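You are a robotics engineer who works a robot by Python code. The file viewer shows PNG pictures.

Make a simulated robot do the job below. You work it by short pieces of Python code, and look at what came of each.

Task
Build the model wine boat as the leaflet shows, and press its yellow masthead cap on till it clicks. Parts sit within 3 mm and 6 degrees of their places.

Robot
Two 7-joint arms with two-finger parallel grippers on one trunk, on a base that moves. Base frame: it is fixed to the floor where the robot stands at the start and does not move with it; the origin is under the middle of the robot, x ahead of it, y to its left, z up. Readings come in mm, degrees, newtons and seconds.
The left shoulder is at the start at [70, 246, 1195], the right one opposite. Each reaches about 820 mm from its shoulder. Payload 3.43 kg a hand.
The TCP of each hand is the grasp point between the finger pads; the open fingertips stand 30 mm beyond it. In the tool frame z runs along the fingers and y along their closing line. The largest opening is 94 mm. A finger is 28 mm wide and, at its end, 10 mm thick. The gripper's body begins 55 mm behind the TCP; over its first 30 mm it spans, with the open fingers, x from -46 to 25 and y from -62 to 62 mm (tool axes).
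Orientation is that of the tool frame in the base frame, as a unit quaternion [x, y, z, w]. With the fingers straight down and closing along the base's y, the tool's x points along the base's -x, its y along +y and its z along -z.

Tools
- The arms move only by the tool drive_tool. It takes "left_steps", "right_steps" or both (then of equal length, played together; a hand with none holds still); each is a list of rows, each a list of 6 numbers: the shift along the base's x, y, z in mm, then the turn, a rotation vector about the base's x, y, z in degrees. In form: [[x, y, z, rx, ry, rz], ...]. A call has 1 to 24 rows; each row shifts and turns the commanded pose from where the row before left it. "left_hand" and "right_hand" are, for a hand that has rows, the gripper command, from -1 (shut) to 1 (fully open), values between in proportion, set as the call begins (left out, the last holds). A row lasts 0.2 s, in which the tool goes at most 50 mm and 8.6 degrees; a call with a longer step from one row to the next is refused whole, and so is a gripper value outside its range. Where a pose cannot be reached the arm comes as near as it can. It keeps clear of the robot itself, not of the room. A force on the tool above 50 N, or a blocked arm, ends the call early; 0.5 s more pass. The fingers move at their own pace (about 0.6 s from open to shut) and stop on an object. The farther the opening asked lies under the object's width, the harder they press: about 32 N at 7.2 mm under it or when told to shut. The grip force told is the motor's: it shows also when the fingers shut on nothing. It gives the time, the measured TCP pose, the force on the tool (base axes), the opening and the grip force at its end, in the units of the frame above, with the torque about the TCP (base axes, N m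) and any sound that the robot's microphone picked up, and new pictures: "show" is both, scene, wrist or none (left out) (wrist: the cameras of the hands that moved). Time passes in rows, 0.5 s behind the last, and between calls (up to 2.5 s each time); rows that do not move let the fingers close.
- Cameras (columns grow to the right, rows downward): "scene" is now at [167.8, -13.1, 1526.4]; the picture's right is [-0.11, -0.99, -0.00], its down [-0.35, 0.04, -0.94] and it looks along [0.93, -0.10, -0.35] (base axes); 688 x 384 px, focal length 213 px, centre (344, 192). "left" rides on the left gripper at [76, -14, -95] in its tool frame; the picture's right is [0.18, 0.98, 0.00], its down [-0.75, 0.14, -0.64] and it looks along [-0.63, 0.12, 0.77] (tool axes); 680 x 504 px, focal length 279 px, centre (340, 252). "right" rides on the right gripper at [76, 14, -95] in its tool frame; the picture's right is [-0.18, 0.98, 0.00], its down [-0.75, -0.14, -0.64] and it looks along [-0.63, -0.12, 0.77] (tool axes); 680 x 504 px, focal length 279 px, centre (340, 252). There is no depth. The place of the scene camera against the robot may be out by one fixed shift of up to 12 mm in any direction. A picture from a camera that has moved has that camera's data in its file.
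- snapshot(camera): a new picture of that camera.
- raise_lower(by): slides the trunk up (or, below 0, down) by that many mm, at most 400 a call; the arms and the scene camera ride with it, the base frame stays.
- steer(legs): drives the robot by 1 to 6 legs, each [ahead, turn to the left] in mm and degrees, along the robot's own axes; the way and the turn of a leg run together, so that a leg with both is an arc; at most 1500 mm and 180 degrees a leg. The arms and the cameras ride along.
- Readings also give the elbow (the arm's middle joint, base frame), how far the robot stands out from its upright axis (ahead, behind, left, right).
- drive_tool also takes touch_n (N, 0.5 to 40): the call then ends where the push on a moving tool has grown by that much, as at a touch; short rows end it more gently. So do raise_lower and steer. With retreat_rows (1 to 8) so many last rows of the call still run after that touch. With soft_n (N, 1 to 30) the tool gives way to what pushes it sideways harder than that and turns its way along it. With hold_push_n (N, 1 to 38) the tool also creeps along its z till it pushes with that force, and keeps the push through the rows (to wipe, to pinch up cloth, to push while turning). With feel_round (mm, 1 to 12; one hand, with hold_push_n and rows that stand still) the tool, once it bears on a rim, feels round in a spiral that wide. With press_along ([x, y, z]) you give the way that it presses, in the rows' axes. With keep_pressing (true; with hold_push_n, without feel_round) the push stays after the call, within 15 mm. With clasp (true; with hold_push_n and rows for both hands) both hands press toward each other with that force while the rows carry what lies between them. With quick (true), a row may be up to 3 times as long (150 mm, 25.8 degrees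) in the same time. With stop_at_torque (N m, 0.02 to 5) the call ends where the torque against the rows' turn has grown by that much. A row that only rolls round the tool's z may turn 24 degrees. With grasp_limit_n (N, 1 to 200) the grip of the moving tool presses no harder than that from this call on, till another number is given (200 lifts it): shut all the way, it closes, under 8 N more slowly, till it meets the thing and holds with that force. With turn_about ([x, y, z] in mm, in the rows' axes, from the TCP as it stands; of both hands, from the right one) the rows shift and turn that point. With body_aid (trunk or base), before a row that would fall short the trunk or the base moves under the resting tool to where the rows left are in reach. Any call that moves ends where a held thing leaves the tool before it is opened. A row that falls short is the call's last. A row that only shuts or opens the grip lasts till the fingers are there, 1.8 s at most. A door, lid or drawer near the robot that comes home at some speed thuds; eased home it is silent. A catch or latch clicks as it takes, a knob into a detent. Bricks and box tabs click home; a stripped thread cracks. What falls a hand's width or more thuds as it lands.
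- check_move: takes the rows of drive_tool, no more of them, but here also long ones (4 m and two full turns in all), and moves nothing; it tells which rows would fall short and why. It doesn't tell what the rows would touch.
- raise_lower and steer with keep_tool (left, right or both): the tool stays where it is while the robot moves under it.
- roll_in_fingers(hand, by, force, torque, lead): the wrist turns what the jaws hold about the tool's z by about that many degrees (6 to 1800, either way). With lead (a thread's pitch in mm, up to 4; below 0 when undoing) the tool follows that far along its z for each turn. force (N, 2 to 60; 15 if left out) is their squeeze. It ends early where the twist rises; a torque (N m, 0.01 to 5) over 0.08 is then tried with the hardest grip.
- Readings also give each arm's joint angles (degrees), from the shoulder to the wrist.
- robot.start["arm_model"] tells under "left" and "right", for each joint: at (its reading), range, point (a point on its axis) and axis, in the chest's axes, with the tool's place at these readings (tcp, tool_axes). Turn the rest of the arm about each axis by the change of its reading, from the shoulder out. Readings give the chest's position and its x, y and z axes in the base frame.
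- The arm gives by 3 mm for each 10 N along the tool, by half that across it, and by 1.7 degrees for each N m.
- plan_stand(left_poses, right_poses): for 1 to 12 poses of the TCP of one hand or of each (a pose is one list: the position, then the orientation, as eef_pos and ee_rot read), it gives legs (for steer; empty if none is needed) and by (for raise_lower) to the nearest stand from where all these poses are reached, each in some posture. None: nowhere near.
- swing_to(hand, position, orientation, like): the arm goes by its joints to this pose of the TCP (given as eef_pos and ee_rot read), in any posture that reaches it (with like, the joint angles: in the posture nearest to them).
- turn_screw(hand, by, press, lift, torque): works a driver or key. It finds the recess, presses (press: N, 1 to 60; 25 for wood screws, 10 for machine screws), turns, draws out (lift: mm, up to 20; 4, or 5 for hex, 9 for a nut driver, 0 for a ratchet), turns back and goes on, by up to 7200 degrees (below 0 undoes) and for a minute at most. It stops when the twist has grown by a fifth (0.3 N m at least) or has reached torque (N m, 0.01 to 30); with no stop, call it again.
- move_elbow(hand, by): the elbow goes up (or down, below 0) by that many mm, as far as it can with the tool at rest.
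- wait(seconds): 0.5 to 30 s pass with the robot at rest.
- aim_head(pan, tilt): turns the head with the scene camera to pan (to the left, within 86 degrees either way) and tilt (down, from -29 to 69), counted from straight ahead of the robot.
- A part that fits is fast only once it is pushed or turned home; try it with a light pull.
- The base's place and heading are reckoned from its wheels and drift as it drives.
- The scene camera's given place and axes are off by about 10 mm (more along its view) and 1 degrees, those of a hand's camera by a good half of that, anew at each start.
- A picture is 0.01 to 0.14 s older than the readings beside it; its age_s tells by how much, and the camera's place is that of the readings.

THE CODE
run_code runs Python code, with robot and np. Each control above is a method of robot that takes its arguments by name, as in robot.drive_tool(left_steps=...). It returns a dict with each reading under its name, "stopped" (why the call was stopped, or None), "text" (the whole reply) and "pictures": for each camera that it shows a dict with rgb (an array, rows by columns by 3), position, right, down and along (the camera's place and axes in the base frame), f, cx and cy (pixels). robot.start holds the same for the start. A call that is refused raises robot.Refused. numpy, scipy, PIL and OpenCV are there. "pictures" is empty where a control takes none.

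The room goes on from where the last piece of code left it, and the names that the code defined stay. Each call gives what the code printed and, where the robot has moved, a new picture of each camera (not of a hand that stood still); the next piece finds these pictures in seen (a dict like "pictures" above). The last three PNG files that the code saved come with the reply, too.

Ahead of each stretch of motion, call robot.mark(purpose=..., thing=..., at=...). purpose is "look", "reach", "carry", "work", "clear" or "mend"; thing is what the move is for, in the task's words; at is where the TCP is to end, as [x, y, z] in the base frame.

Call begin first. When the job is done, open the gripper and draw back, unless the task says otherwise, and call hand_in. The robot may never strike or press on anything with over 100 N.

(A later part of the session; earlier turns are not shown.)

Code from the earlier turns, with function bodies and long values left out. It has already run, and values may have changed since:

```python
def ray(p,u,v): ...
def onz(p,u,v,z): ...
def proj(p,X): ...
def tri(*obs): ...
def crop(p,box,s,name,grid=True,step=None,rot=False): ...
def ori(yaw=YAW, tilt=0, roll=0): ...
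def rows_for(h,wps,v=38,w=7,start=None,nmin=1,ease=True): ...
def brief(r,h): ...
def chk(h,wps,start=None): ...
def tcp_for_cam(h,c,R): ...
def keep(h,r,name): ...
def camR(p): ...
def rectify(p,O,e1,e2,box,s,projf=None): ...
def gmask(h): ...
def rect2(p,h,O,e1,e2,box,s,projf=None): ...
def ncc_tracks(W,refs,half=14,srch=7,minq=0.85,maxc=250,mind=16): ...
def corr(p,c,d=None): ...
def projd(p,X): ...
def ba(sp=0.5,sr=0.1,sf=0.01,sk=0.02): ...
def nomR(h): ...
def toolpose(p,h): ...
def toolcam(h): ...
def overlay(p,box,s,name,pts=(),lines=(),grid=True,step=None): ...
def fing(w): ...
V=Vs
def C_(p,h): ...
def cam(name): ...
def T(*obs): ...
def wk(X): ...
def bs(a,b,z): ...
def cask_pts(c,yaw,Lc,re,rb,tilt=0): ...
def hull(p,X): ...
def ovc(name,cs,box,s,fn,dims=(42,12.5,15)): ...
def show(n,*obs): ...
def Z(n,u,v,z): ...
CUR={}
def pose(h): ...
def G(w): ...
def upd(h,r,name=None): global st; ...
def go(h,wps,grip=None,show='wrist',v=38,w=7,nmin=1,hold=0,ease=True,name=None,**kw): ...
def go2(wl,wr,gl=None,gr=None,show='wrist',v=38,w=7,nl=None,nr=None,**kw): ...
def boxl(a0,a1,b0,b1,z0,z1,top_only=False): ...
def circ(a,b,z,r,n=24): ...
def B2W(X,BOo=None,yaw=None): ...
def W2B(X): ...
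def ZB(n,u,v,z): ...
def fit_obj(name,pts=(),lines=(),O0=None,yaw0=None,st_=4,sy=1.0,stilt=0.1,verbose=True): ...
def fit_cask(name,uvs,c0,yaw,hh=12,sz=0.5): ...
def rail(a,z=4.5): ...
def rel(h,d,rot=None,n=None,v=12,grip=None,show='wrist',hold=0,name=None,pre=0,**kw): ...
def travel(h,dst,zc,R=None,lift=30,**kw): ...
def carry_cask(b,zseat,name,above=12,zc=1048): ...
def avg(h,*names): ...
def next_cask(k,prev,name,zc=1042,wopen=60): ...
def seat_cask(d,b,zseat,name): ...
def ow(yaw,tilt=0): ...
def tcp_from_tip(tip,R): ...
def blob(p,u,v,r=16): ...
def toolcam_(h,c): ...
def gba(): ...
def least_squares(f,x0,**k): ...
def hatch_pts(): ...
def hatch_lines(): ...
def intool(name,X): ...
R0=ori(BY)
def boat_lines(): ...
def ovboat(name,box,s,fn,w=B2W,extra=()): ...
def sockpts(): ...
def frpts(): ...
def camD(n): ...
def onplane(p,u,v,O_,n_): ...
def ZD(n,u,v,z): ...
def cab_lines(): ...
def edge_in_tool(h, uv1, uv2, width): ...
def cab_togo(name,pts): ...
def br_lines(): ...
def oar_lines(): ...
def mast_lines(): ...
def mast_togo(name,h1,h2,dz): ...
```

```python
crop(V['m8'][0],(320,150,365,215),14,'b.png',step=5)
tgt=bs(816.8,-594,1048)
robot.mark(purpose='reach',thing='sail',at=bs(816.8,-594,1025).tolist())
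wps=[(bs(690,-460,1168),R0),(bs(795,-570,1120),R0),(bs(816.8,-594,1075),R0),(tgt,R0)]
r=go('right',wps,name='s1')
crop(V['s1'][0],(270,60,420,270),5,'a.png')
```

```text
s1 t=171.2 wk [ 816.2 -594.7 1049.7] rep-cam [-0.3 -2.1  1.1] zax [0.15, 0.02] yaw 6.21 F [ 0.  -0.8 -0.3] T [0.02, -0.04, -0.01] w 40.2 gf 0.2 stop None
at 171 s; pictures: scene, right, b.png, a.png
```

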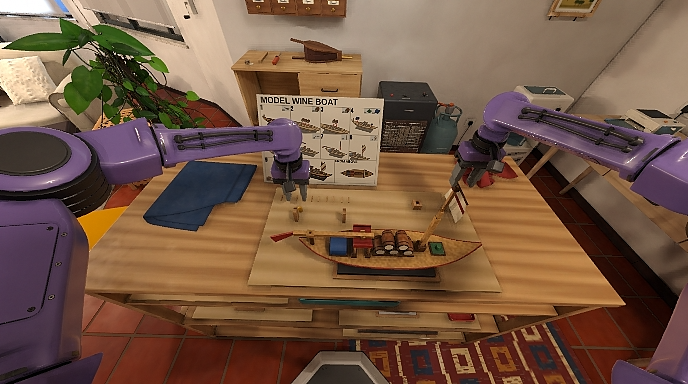

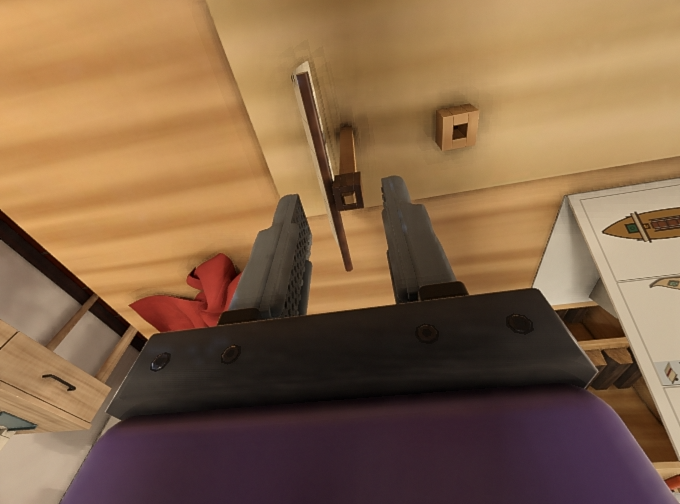

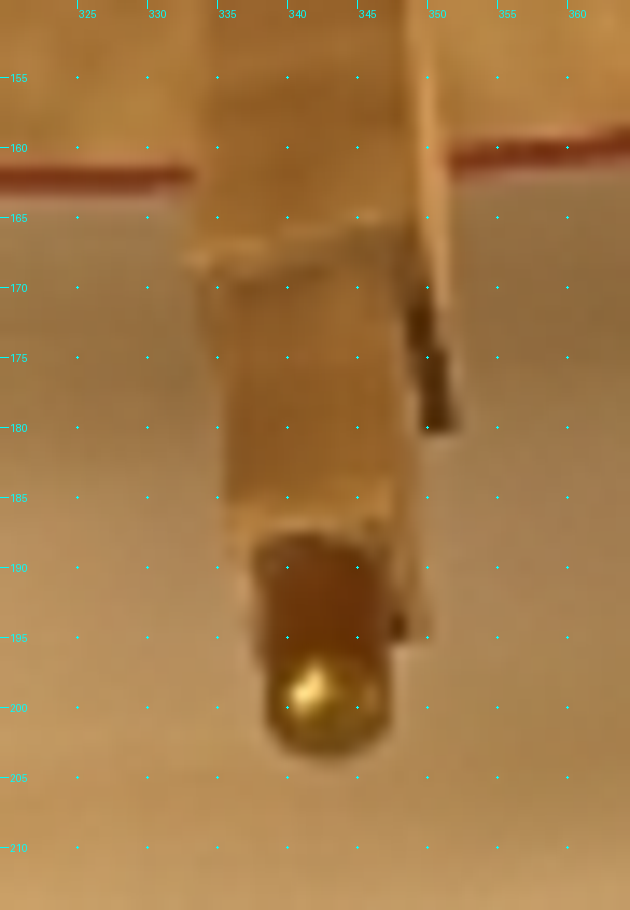

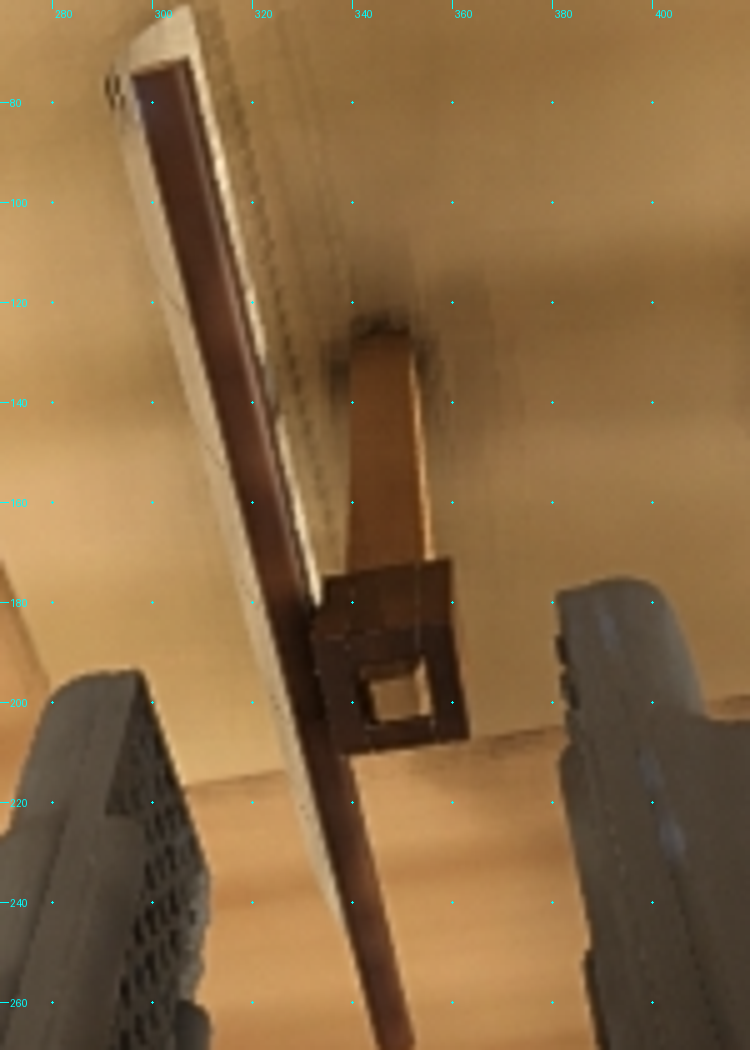

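```python
crop(V['s1'][0],(320,160,375,220),14,'a.png',step=5)
A=show('top near +b',('m1',176.7,212.7),('R3',366.7,155.3),('s1',360.2,183.5))
B=show('top far +b',('m1',192,236),('R3',368.5,171.3),('s1',363.2,207))
C=show('bot near +b',('m1',191,197.7),('R3',366,148.5),('s1',359.7,171.5))
D=show('top near -b',('m1',151,216.5),('s1',332,187.2))
E=show('top far -b',('m1',168,239.3),('s1',336.7,210.8))
Ye=show('yard far end',('m1',216.3,295.3),('R3',356.7,219.3),('s1',349,270.5))
Yn=show('yard near end',('m1',71,101.5),('m7',221.5,291.2),('s1',301.7,74.5),('R3',334.2,88.5))
for X in (A,B,C,D,E,Ye,Yn): print(np.round(intool('s1',X),1))
# fingertip corner from two openings
print(V['s1'][0]['w'],V['m5'][0]['w'],V['R3'][0]['w'])
crop(V['m5'][0],(295,170,385,240),10,'b.png',step=5)
```

```text
top near +b [ 809.2 -583.9 1009. ] [0.2, 0.2, 0.1]
top far +b [ 824.  -584.5 1008.9] [0.2, 0.3, 0.3]
bot near +b [ 809.4 -583.5  993.4] [0.0, 0.2, 0.2]
top near -b [ 809.2 -599.6 1007.1] [0.0, 0.0]
top far -b [ 824.5 -600.4 1006.7] [0.1, 0.1]
yard far end [ 879.1 -603.3 1000.2] [0.4, 0.4, 0.7]
yard near end [ 755.8 -601.6 1000.2] [0.8, 0.8, 0.1, 0.5]
[ 7.3 10.6 40.7]
[-7.5 10.3 40.8]
[ 7.1 11.1 56.2]
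[ 7.1 -5.  42.5]
[-8.2 -5.6 43. ]
[-62.8  -8.   49.6]
[60.5 -7.5 49.3]
40.2 9.2 40.5
at 171 s; pictures: a.png, b.png
```

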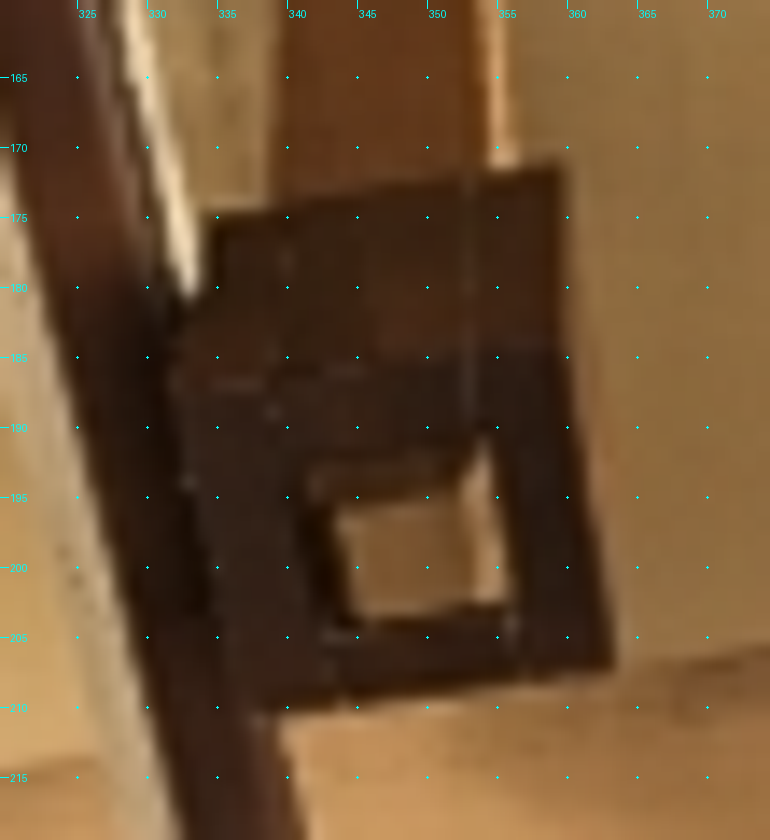

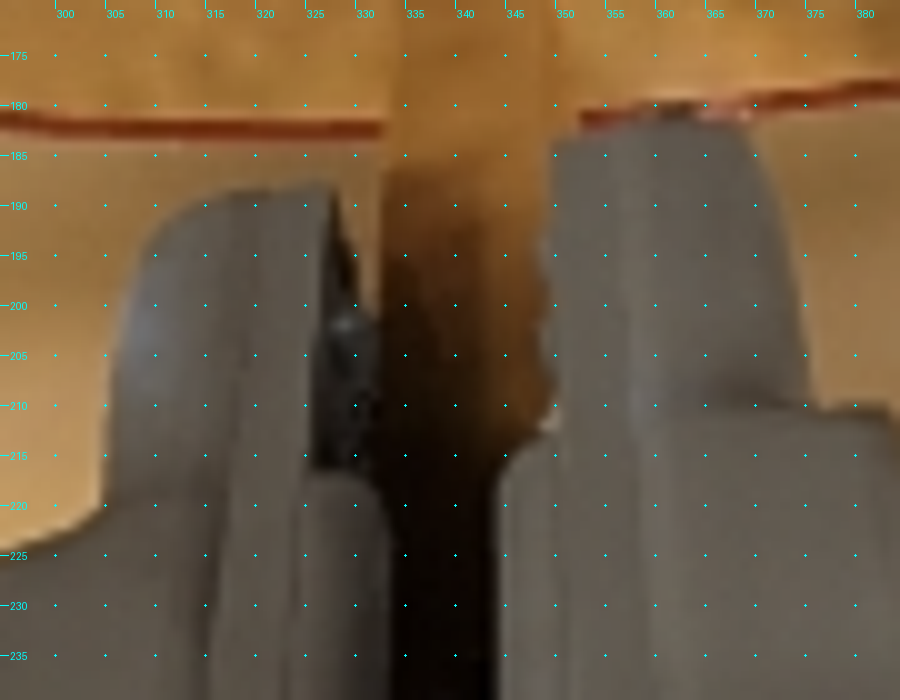

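```python
r=rel('right',[0.3,0.0,-23.5],v=8,grip=G(32),name='s2')
crop(V['s2'][0],(290,150,400,260),8,'a.png')
```

```text
s2 t=172.4 wk [ 816.4 -593.7 1025.5] rep-cam [-0.  -0.7  1. ] zax [0.04, -0.06] yaw 6.15 F [-0.2 -0.4  0.6] T [-0.03, 0.02, 0.0] w 32.2 gf 0.0 stop None
at 172 s; pictures: scene, right, a.png
```

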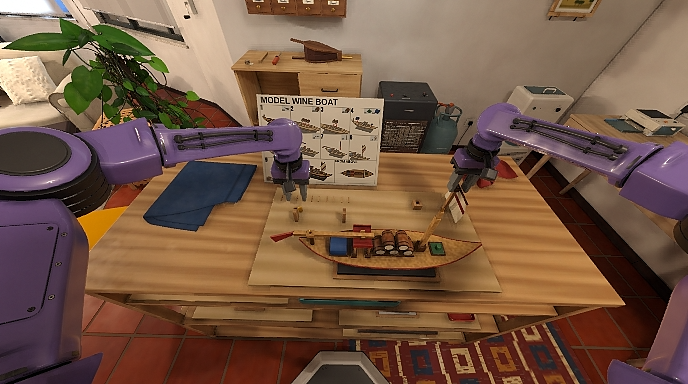

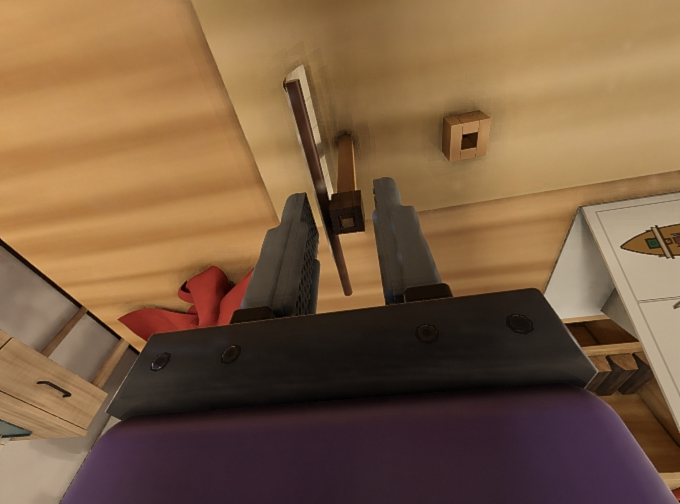

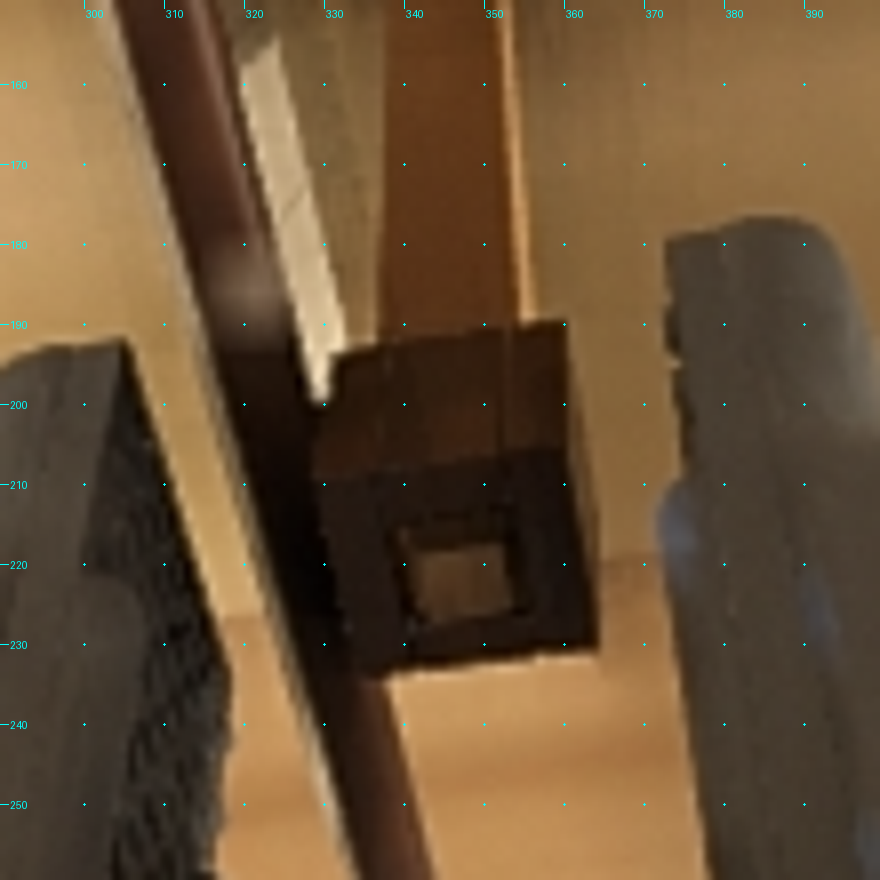

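```python
r=go('right',[],grip=-1,hold=1,grasp_limit_n=18,name='s3')
crop(V['s3'][0],(290,150,400,260),8,'a.png')
```

```text
s3 t=173.6 wk [ 816.1 -593.9 1025.8] rep-cam [-0.  -0.8  1. ] zax [0.17, 0.07] yaw 6.08 F [ 1.1 -1.4  2. ] T [-0.03, -0.05, -0.04] w 20.7 gf 18.5 stop None
at 174 s; pictures: scene, right, a.png
```

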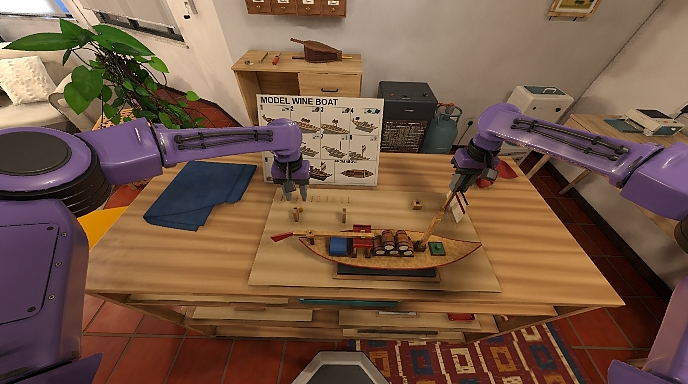

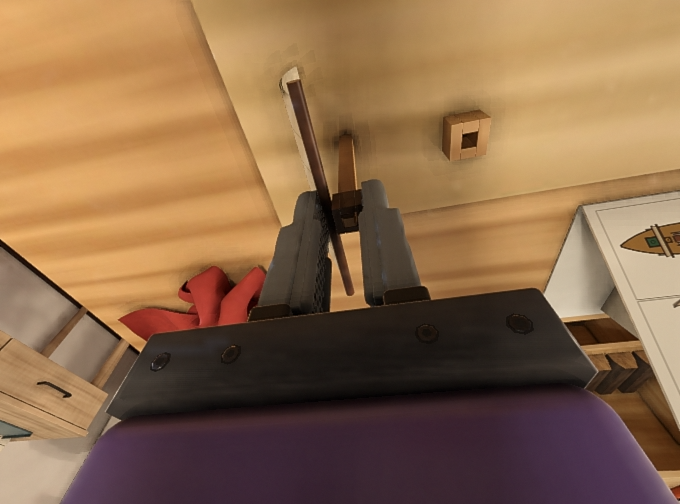

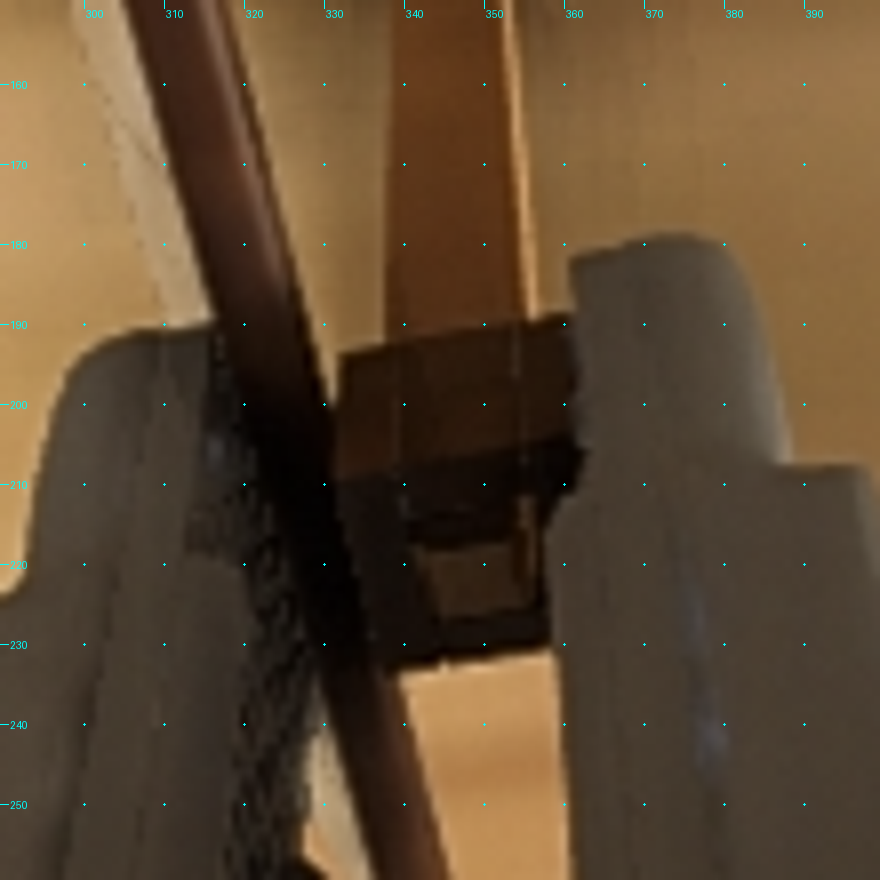

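```python
robot.mark(purpose='carry',thing='sail',at=bs(640,-452,1132).tolist())
r=rel('right',[-0.2,-0.4,26],v=5,touch_n=12,name='s4')
crop(V['s4'][0],(290,150,400,260),8,'a.png')
show('tmp',('s3',332,193.7),('s2',330.7,193.7))
```

```text
s4 t=175.3 wk [ 818.1 -596.2 1051.6] rep-cam [-2.2  0.2  1.9] zax [0.16, -0.01] yaw 6.17 F [ 0.6  0.  -0.3] T [-0.01, 0.01, 0.02] w 20.7 gf 18.8 stop None
tmp [ 775.  -589.  1055.7] [0.1, 0.1]
at 175 s; pictures: scene, right, a.png
```

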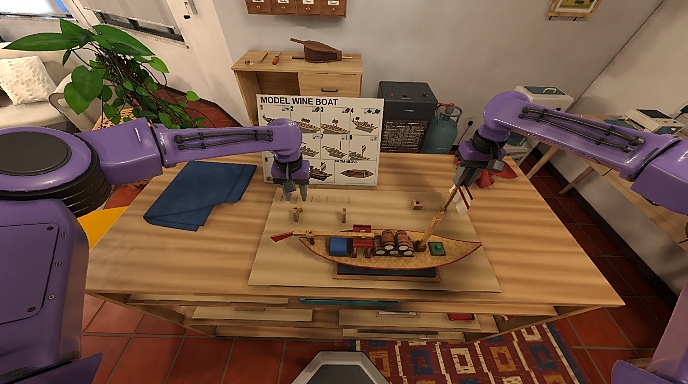

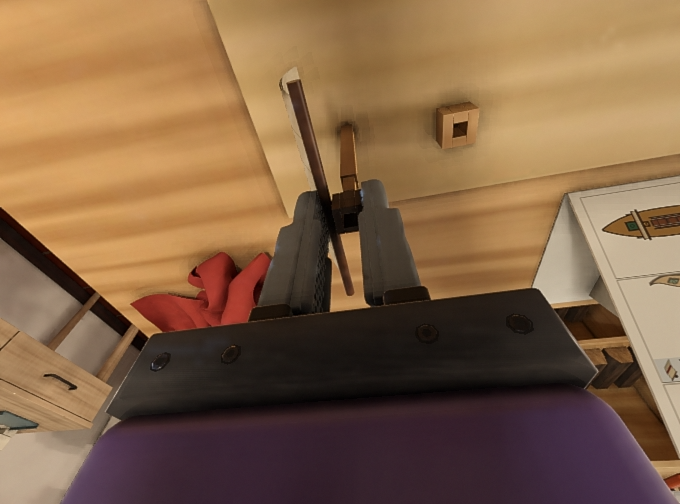

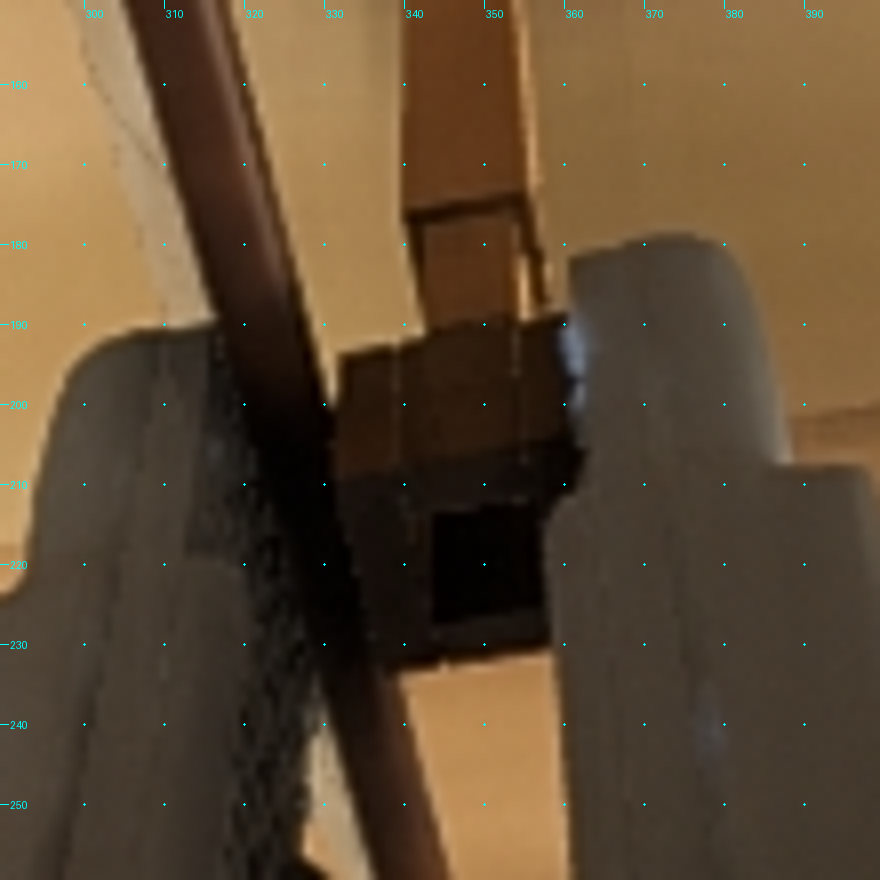

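```python
tc=toolcam('right');print(type(tc))
# sleeve in tool: assume bottom at tool z=32.2
p=cam('s4');t4,R4=CUR['right']
def tl(name,u,v,zt):
    p=cam(name);t,Rr=toolpose(V[name][0],V[name][1])
    n=Rr.apply([0,0,1]);P0=t+n*zt
    X=onz(p,u,v,P0[2]);o=np.array(p['position']);d=X-o;X=o+d*((P0-o)@n)/(d@n)
    return np.round(Rr.inv().apply(X-t),2)
for zt in (31,32,33): print(zt,tl('s4',332,193.7,zt),tl('s4',339,192.7,zt),tl('s4',354,189.8,zt),tl('s4',360.5,188.6,zt))
for zt in (16,17,18): print(zt,tl('s4',331,209,zt),tl('s4',337.5,233.5,zt),tl('s4',343.5,213.8,zt),tl('s4',343.7,227.3,zt))
for z in (1099,1100.6,1102): print(z,Z('m8',332.7,168.3,z),Z('m8',349,165.3,z),Z('m8',352,180.3,z))
for z in (1120,1122.6,1125): print(z,Z('m8',335.5,185.5,z),Z('m8',347.5,183.5,z),Z('m8',350.3,195.3,z))
for z in (1128,1130,1132): print(z,Z('m8',342.8,199.3,z))
crop(V['m8'][0],(320,90,370,135),14,'a.png',step=5)
```

```text
<class 'dict'>
31 [ 9.3 -4.2 31. ] [ 9.2 -0.6 31. ] [ 9.3  7.2 31. ] [ 9.3 10.5 31. ]
32 [ 8.8 -4.4 32. ] [ 8.6 -0.7 32. ] [ 8.8  7.1 32. ] [ 8.8 10.5 32. ]
33 [ 8.2 -4.5 33. ] [ 8.1 -0.8 33. ] [ 8.2  7.1 33. ] [ 8.2 10.4 33. ]
16 [ 9.4 -4.3 16. ] [-5.2 -4.1 16. ] [ 5.7  1.  16. ] [-2.1 -0.4 16. ]
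17 [ 8.8 -4.4 17. ] [-5.9 -4.3 17. ] [ 5.   0.9 17. ] [-2.8 -0.5 17. ]
18 [ 8.2 -4.6 18. ] [-6.6 -4.5 18. ] [ 4.4  0.8 18. ] [-3.4 -0.6 18. ]
1099 [ 634.1 -453.6 1099. ] [ 634.3 -443.9 1099. ] [ 643.9 -443.8 1099. ]
1100.6 [ 633.5 -453.4 1100.6] [ 633.6 -443.8 1100.6] [ 643.2 -443.7 1100.6]
1102 [ 632.9 -453.3 1102. ] [ 633.  -443.7 1102. ] [ 642.5 -443.6 1102. ]
1120 [ 635.  -451.7 1120. ] [ 635.1 -445.3 1120. ] [ 642.3 -445.1 1120. ]
1122.6 [ 633.7 -451.4 1122.6] [ 633.8 -445.1 1122.6] [ 640.9 -444.9 1122.6]
1125 [ 632.5 -451.1 1125. ] [ 632.7 -444.9 1125. ] [ 639.6 -444.7 1125. ]
1128 [ 639.4 -448.7 1128. ]
1130 [ 638.3 -448.5 1130. ]
1132 [ 637.2 -448.3 1132. ]
at 175 s; pictures: a.png
```

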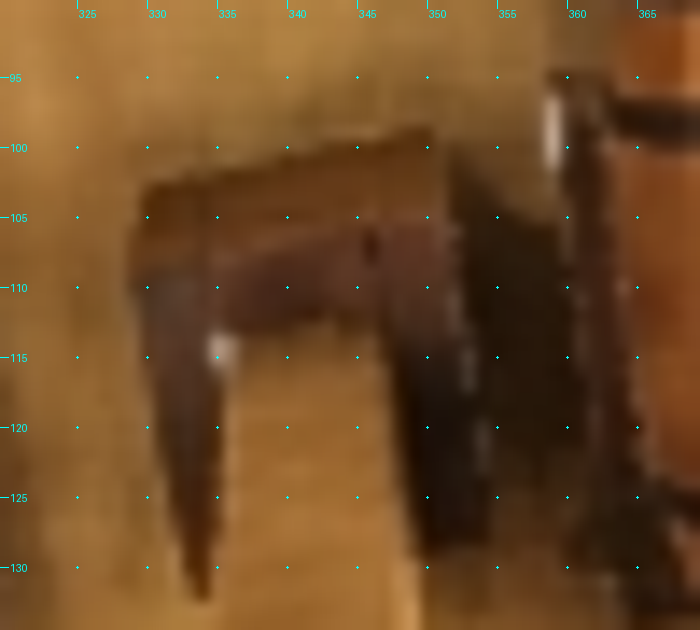

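```python
tgt=bs(639.8,-451.7,1170)
wps=[(bs(812,-594,1100),R0),(bs(770,-560,1175),R0),(bs(660,-472,1190),R0),(bs(640.5,-452.5,1182),R0),(tgt,R0)]
chk('right',wps)
r=go('right',wps,v=32,name='s5')
crop(V['s5'][0],(305,140,385,240),10,'a.png',step=5)
```

```text
every row is in reach
s5 t=179.2 wk [ 638.7 -451.3 1170.2] rep-cam [-0.8  0.1  0.8] zax [-0.4, 0.07] yaw 6.15 F [ 0.9 -0.7  0. ] T [0.0, 0.0, -0.04] w 20.7 gf 18.7 stop None
at 179 s; pictures: scene, right, a.png
```

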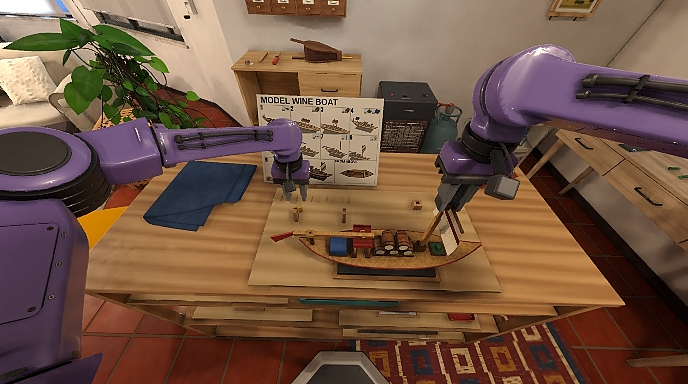

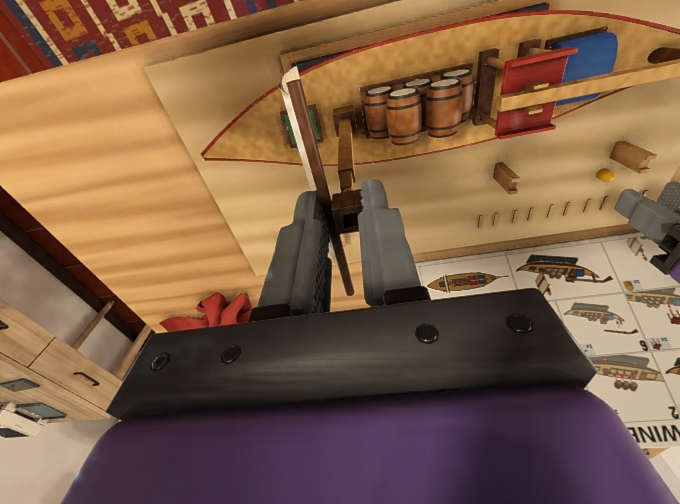

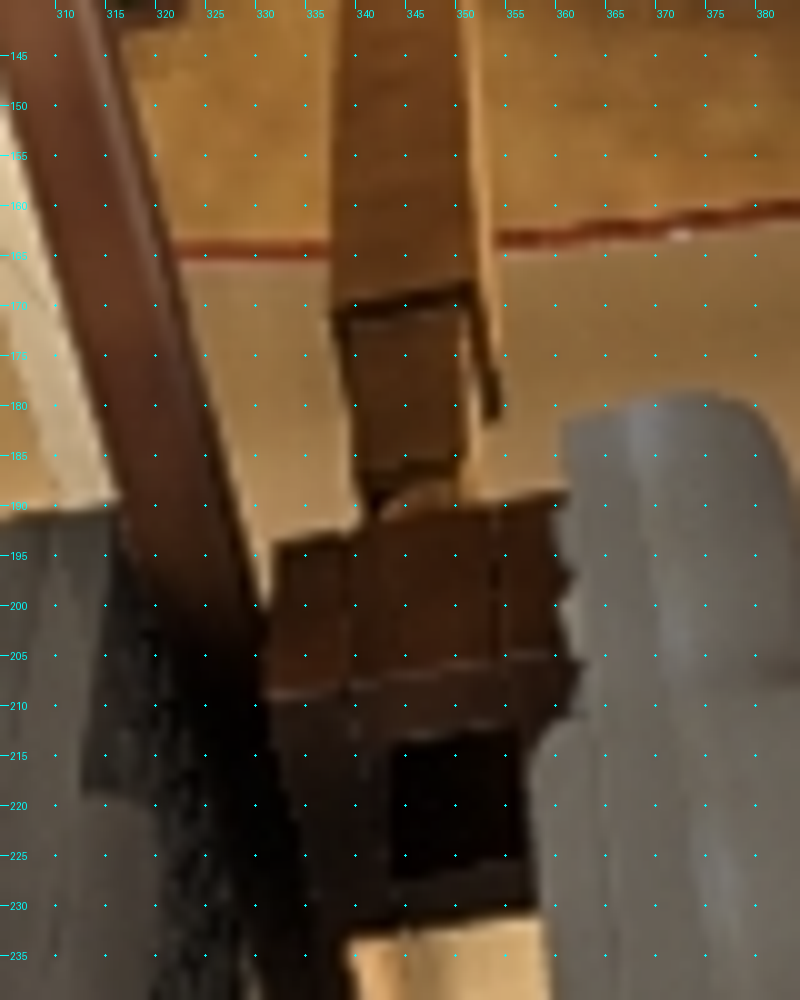

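```python
zs=CUR['right'][0][2]-1100.6
for zt in (zs-1,zs,zs+1): print(round(zt,1),tl('s5',337.6,170.2,zt),tl('s5',351.7,167.6,zt),tl('s5',354.6,181.3,zt))
for zt in (zs-22.5,zs-21,zs-19.5): print(round(zt,1),tl('s5',339.8,187.2,zt),tl('s5',350.8,185,zt))
show('sh near -b',('m8',332.7,168.3),('s5',337.6,170.2))
print(Z('s5',337.6,170.2,1100.6),Z('s5',351.7,167.6,1100.6),Z('s5',354.6,181.3,1100.6))
```

```text
68.6 [ 4.9 -2.7 68.6] [ 4.9  6.2 68.6] [-4.5  6.5 68.6]
69.6 [ 4.5 -2.8 69.6] [ 4.4  6.2 69.6] [-5.   6.4 69.6]
70.6 [ 4.  -2.9 70.6] [ 4.   6.1 70.6] [-5.5  6.4 70.6]
47.1 [ 4.  -1.3 47.1] [ 4.2  5.  47.1]
48.6 [ 3.3 -1.5 48.6] [ 3.4  4.9 48.6]
50.1 [ 2.5 -1.6 50.1] [ 2.7  4.8 50.1]
sh near -b [ 649.2 -457.9 1063.6] [0.2, 0.2]
[ 633.8 -454.  1100.6] [ 633.9 -445.  1100.6] [ 643.3 -444.9 1100.6]
at 179 s; pictures: none, as the robot has not moved
```

```python
r=rel('right',[[1.3,-1.3,-1.5],[0,0,-10.5]],v=2.2,touch_n=3,name='s6')
crop(V['s6'][0],(305,140,385,240),10,'a.png',step=5)
```

```text
s6 t=181.0 wk [ 641.  -452.3 1157.1] rep-cam [-1.4 -0.4  0.8] zax [-0.41, 0.06] yaw 6.2 F [-0.1  0.7  0. ] T [0.01, 0.04, 0.01] w 20.7 gf 18.5 stop None
at 181 s; pictures: scene, right, a.png
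```

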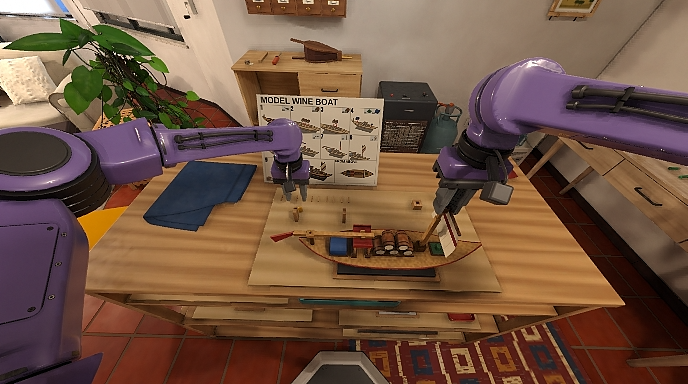

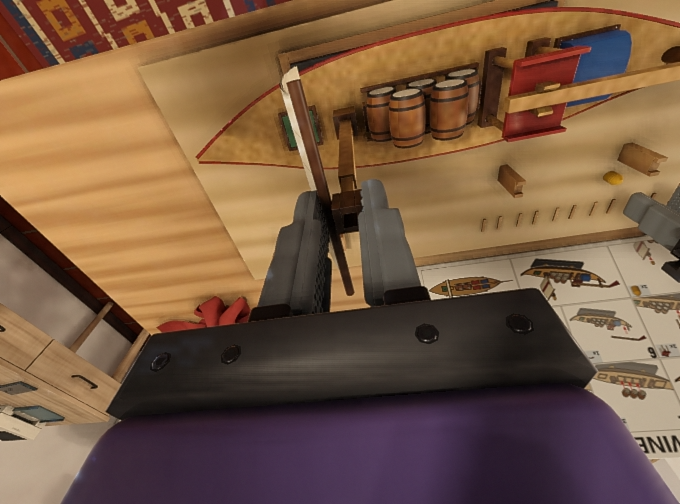

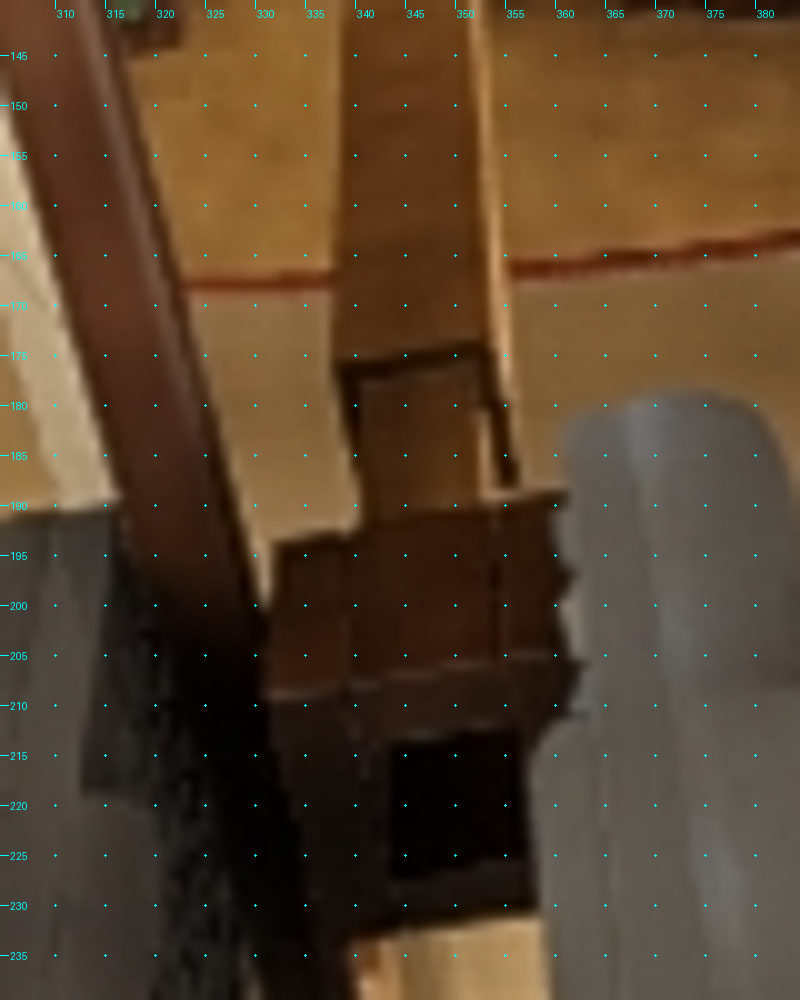

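```python
zs=CUR['right'][0][2]-1100.6
for zt in (zs-1,zs,zs+1): print(round(zt,1),tl('s6',337.9,175.9,zt),tl('s6',353.2,173.3,zt),tl('s6',356.6,188,zt))
print(Z('s6',337.9,175.9,1100.6),Z('s6',353.2,173.3,1100.6))
crop(V['s6'][0],(325,95,375,140),14,'a.png',step=5)
```

```text
55.5 [ 7.1 -1.9 55.5] [ 6.9  7.1 55.5] [-2.7  7.5 55.5]
56.5 [ 6.6 -2.  56.5] [ 6.5  7.1 56.5] [-3.2  7.5 56.5]
57.5 [ 6.2 -2.1 57.5] [ 6.   7.  57.5] [-3.7  7.5 57.5]
[ 634.  -454.2 1100.6] [ 634.3 -445.1 1100.6]
at 181 s; pictures: a.png
```

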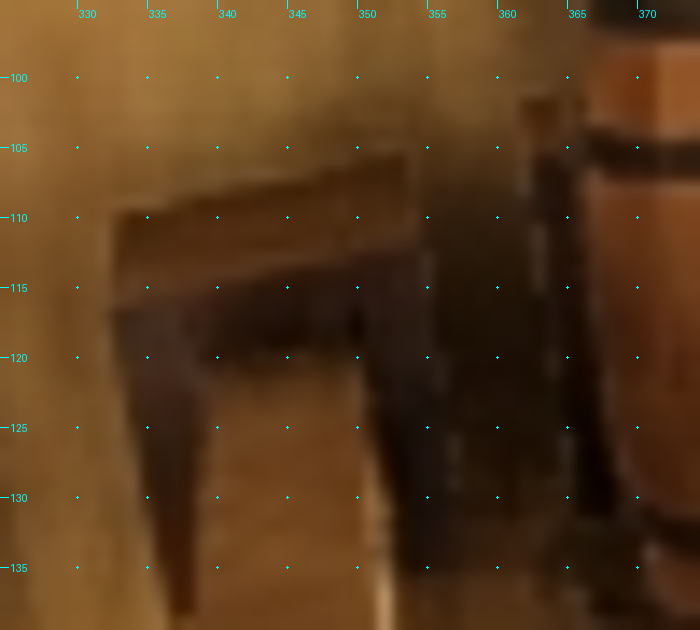

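```python
r=rel('right',[[-0.3,-0.3,-1.5],[0,0,-26]],v=2.0,touch_n=3.5,name='s7')
crop(V['s7'][0],(305,150,385,250),10,'a.png',step=5)
```

```text
s7 t=184.4 wk [ 638.5 -452.1 1135.2] rep-cam [-0.1 -0.2 -1.1] zax [-0.35, -0.08] yaw 6.14 F [ 0.5 -0.5  4.1] T [0.01, -0.05, -0.01] w 20.7 gf 19.0 stop stopped in row 14 (right hand): the force on the tool changed by as much as was asked; the commanded pose now lies on the row's line, as far along as the tool got
    stopped in row 14 (right hand): the force on the tool changed by as much as was asked; the commanded pose now lies on the row's line, as far along as the tool got
at 184 s; pictures: scene, right, a.png
```

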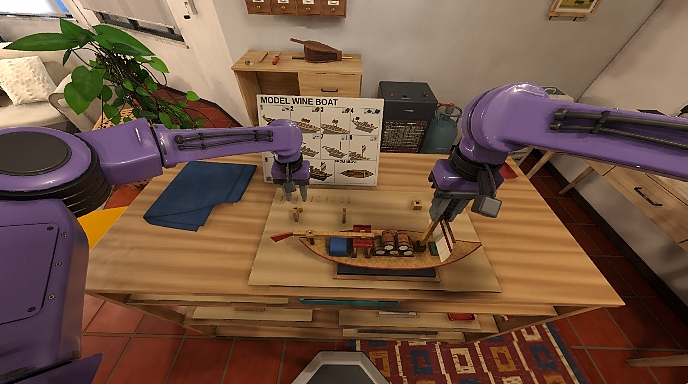

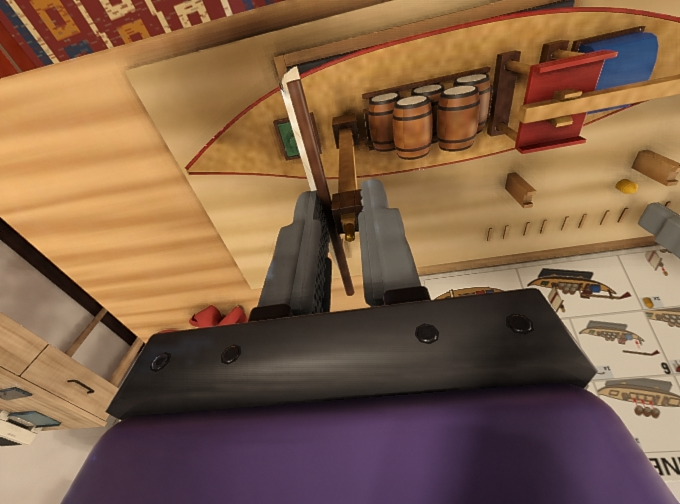

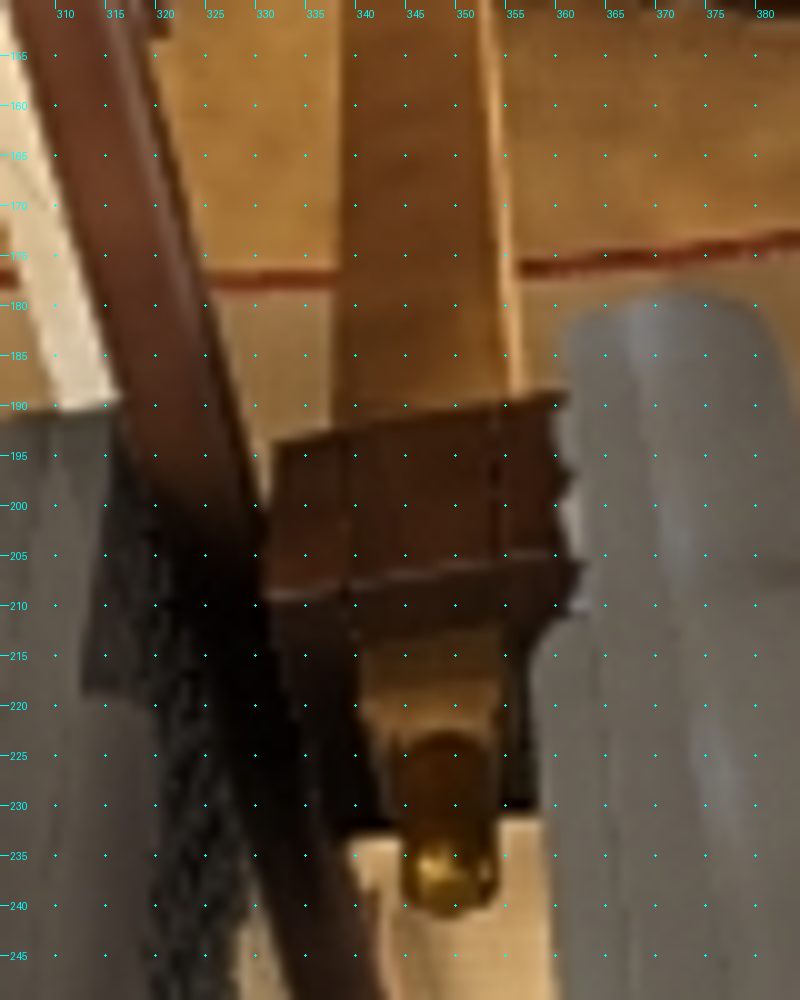

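```python
robot.mark(purpose='clear',thing='sail',at=bs(640,-452,1180).tolist())
r=rel('right',[[0,0,0.8],[0,0,42]],v=14,grip=G(38),pre=2,name='s8')
crop(V['s8'][0],(280,60,400,240),6,'a.png')
```

```text
s8 t=186.4 wk [ 639.7 -453.1 1175.6] rep-cam [-1.5  0.1  1.6] zax [-0.33, 0.01] yaw 6.28 F [ 0.5  0.9 -0.3] T [-0.02, 0.0, 0.0] w 37.8 gf 0.1 stop None
at 186 s; pictures: scene, right, a.png
```

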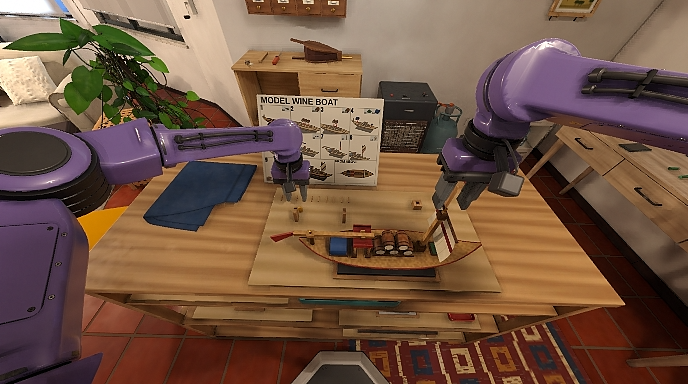

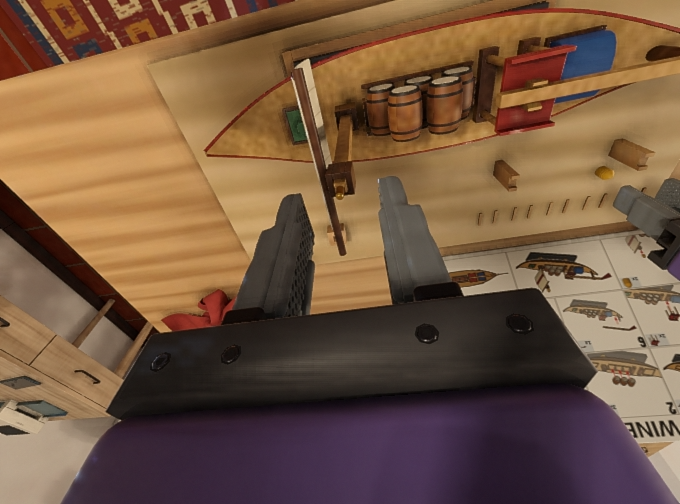

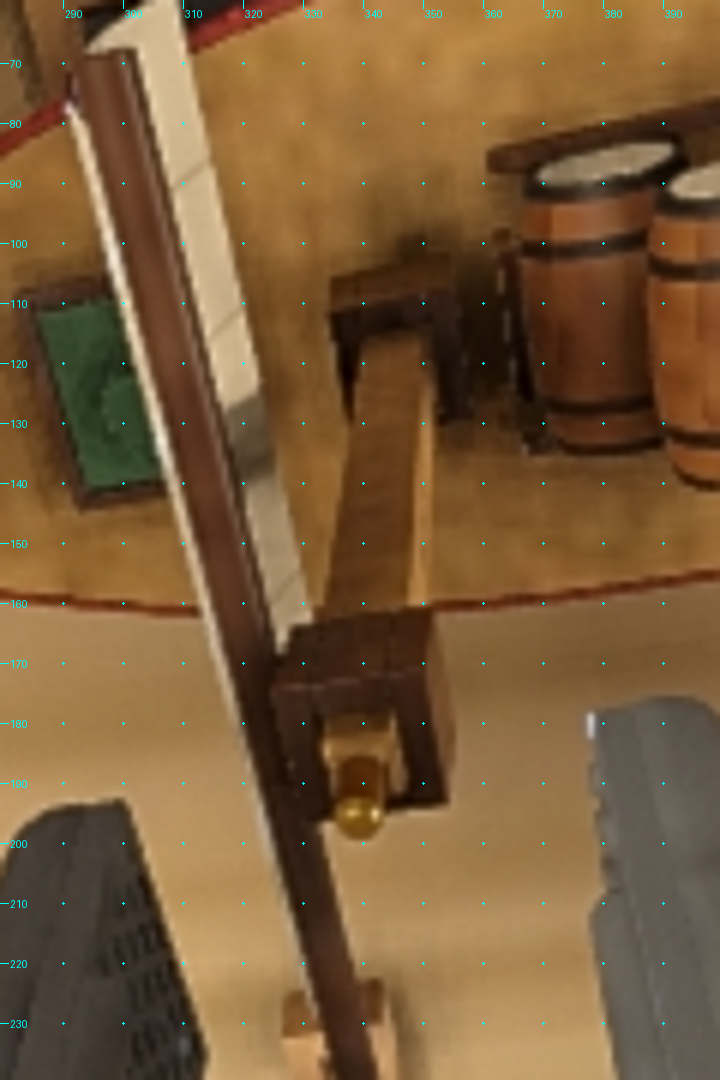

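```python
for z in (1128,1130,1132): print(z,Z('s8',339.3,195.3,z))
for z in (1114,1116,1118): print(z,Z('s8',325.5,174,z),Z('s8',350.3,170.5,z),Z('s8',354.2,193,z))
print('socket',Z('s8',334.3,112,983),Z('s8',355,108,983))
crop(V['s8'][0],(315,150,365,205),16,'a.png',step=5)
crop(V['s8'][0],(325,90,370,140),16,'b.png',step=5)
sc=robot.snapshot(camera='scene')['pictures']['scene']
crop(sc,(400,180,500,280),9,'c.png')
```

```text
1128 [ 640.6 -455.7 1128. ]
1130 [ 639.5 -455.5 1130. ]
1132 [ 638.5 -455.3 1132. ]
1114 [ 632.3 -462.6 1114. ] [ 633.1 -447.6 1114. ] [ 648.3 -447.9 1114. ]
1116 [ 631.4 -462.3 1116. ] [ 632.3 -447.5 1116. ] [ 647.2 -447.8 1116. ]
1118 [ 630.6 -462.  1118. ] [ 631.4 -447.3 1118. ] [ 646.2 -447.6 1118. ]
socket [ 629.2 -459.6  983. ] [ 629.9 -439.6  983. ]
at 186 s; pictures: a.png, b.png, c.png
```

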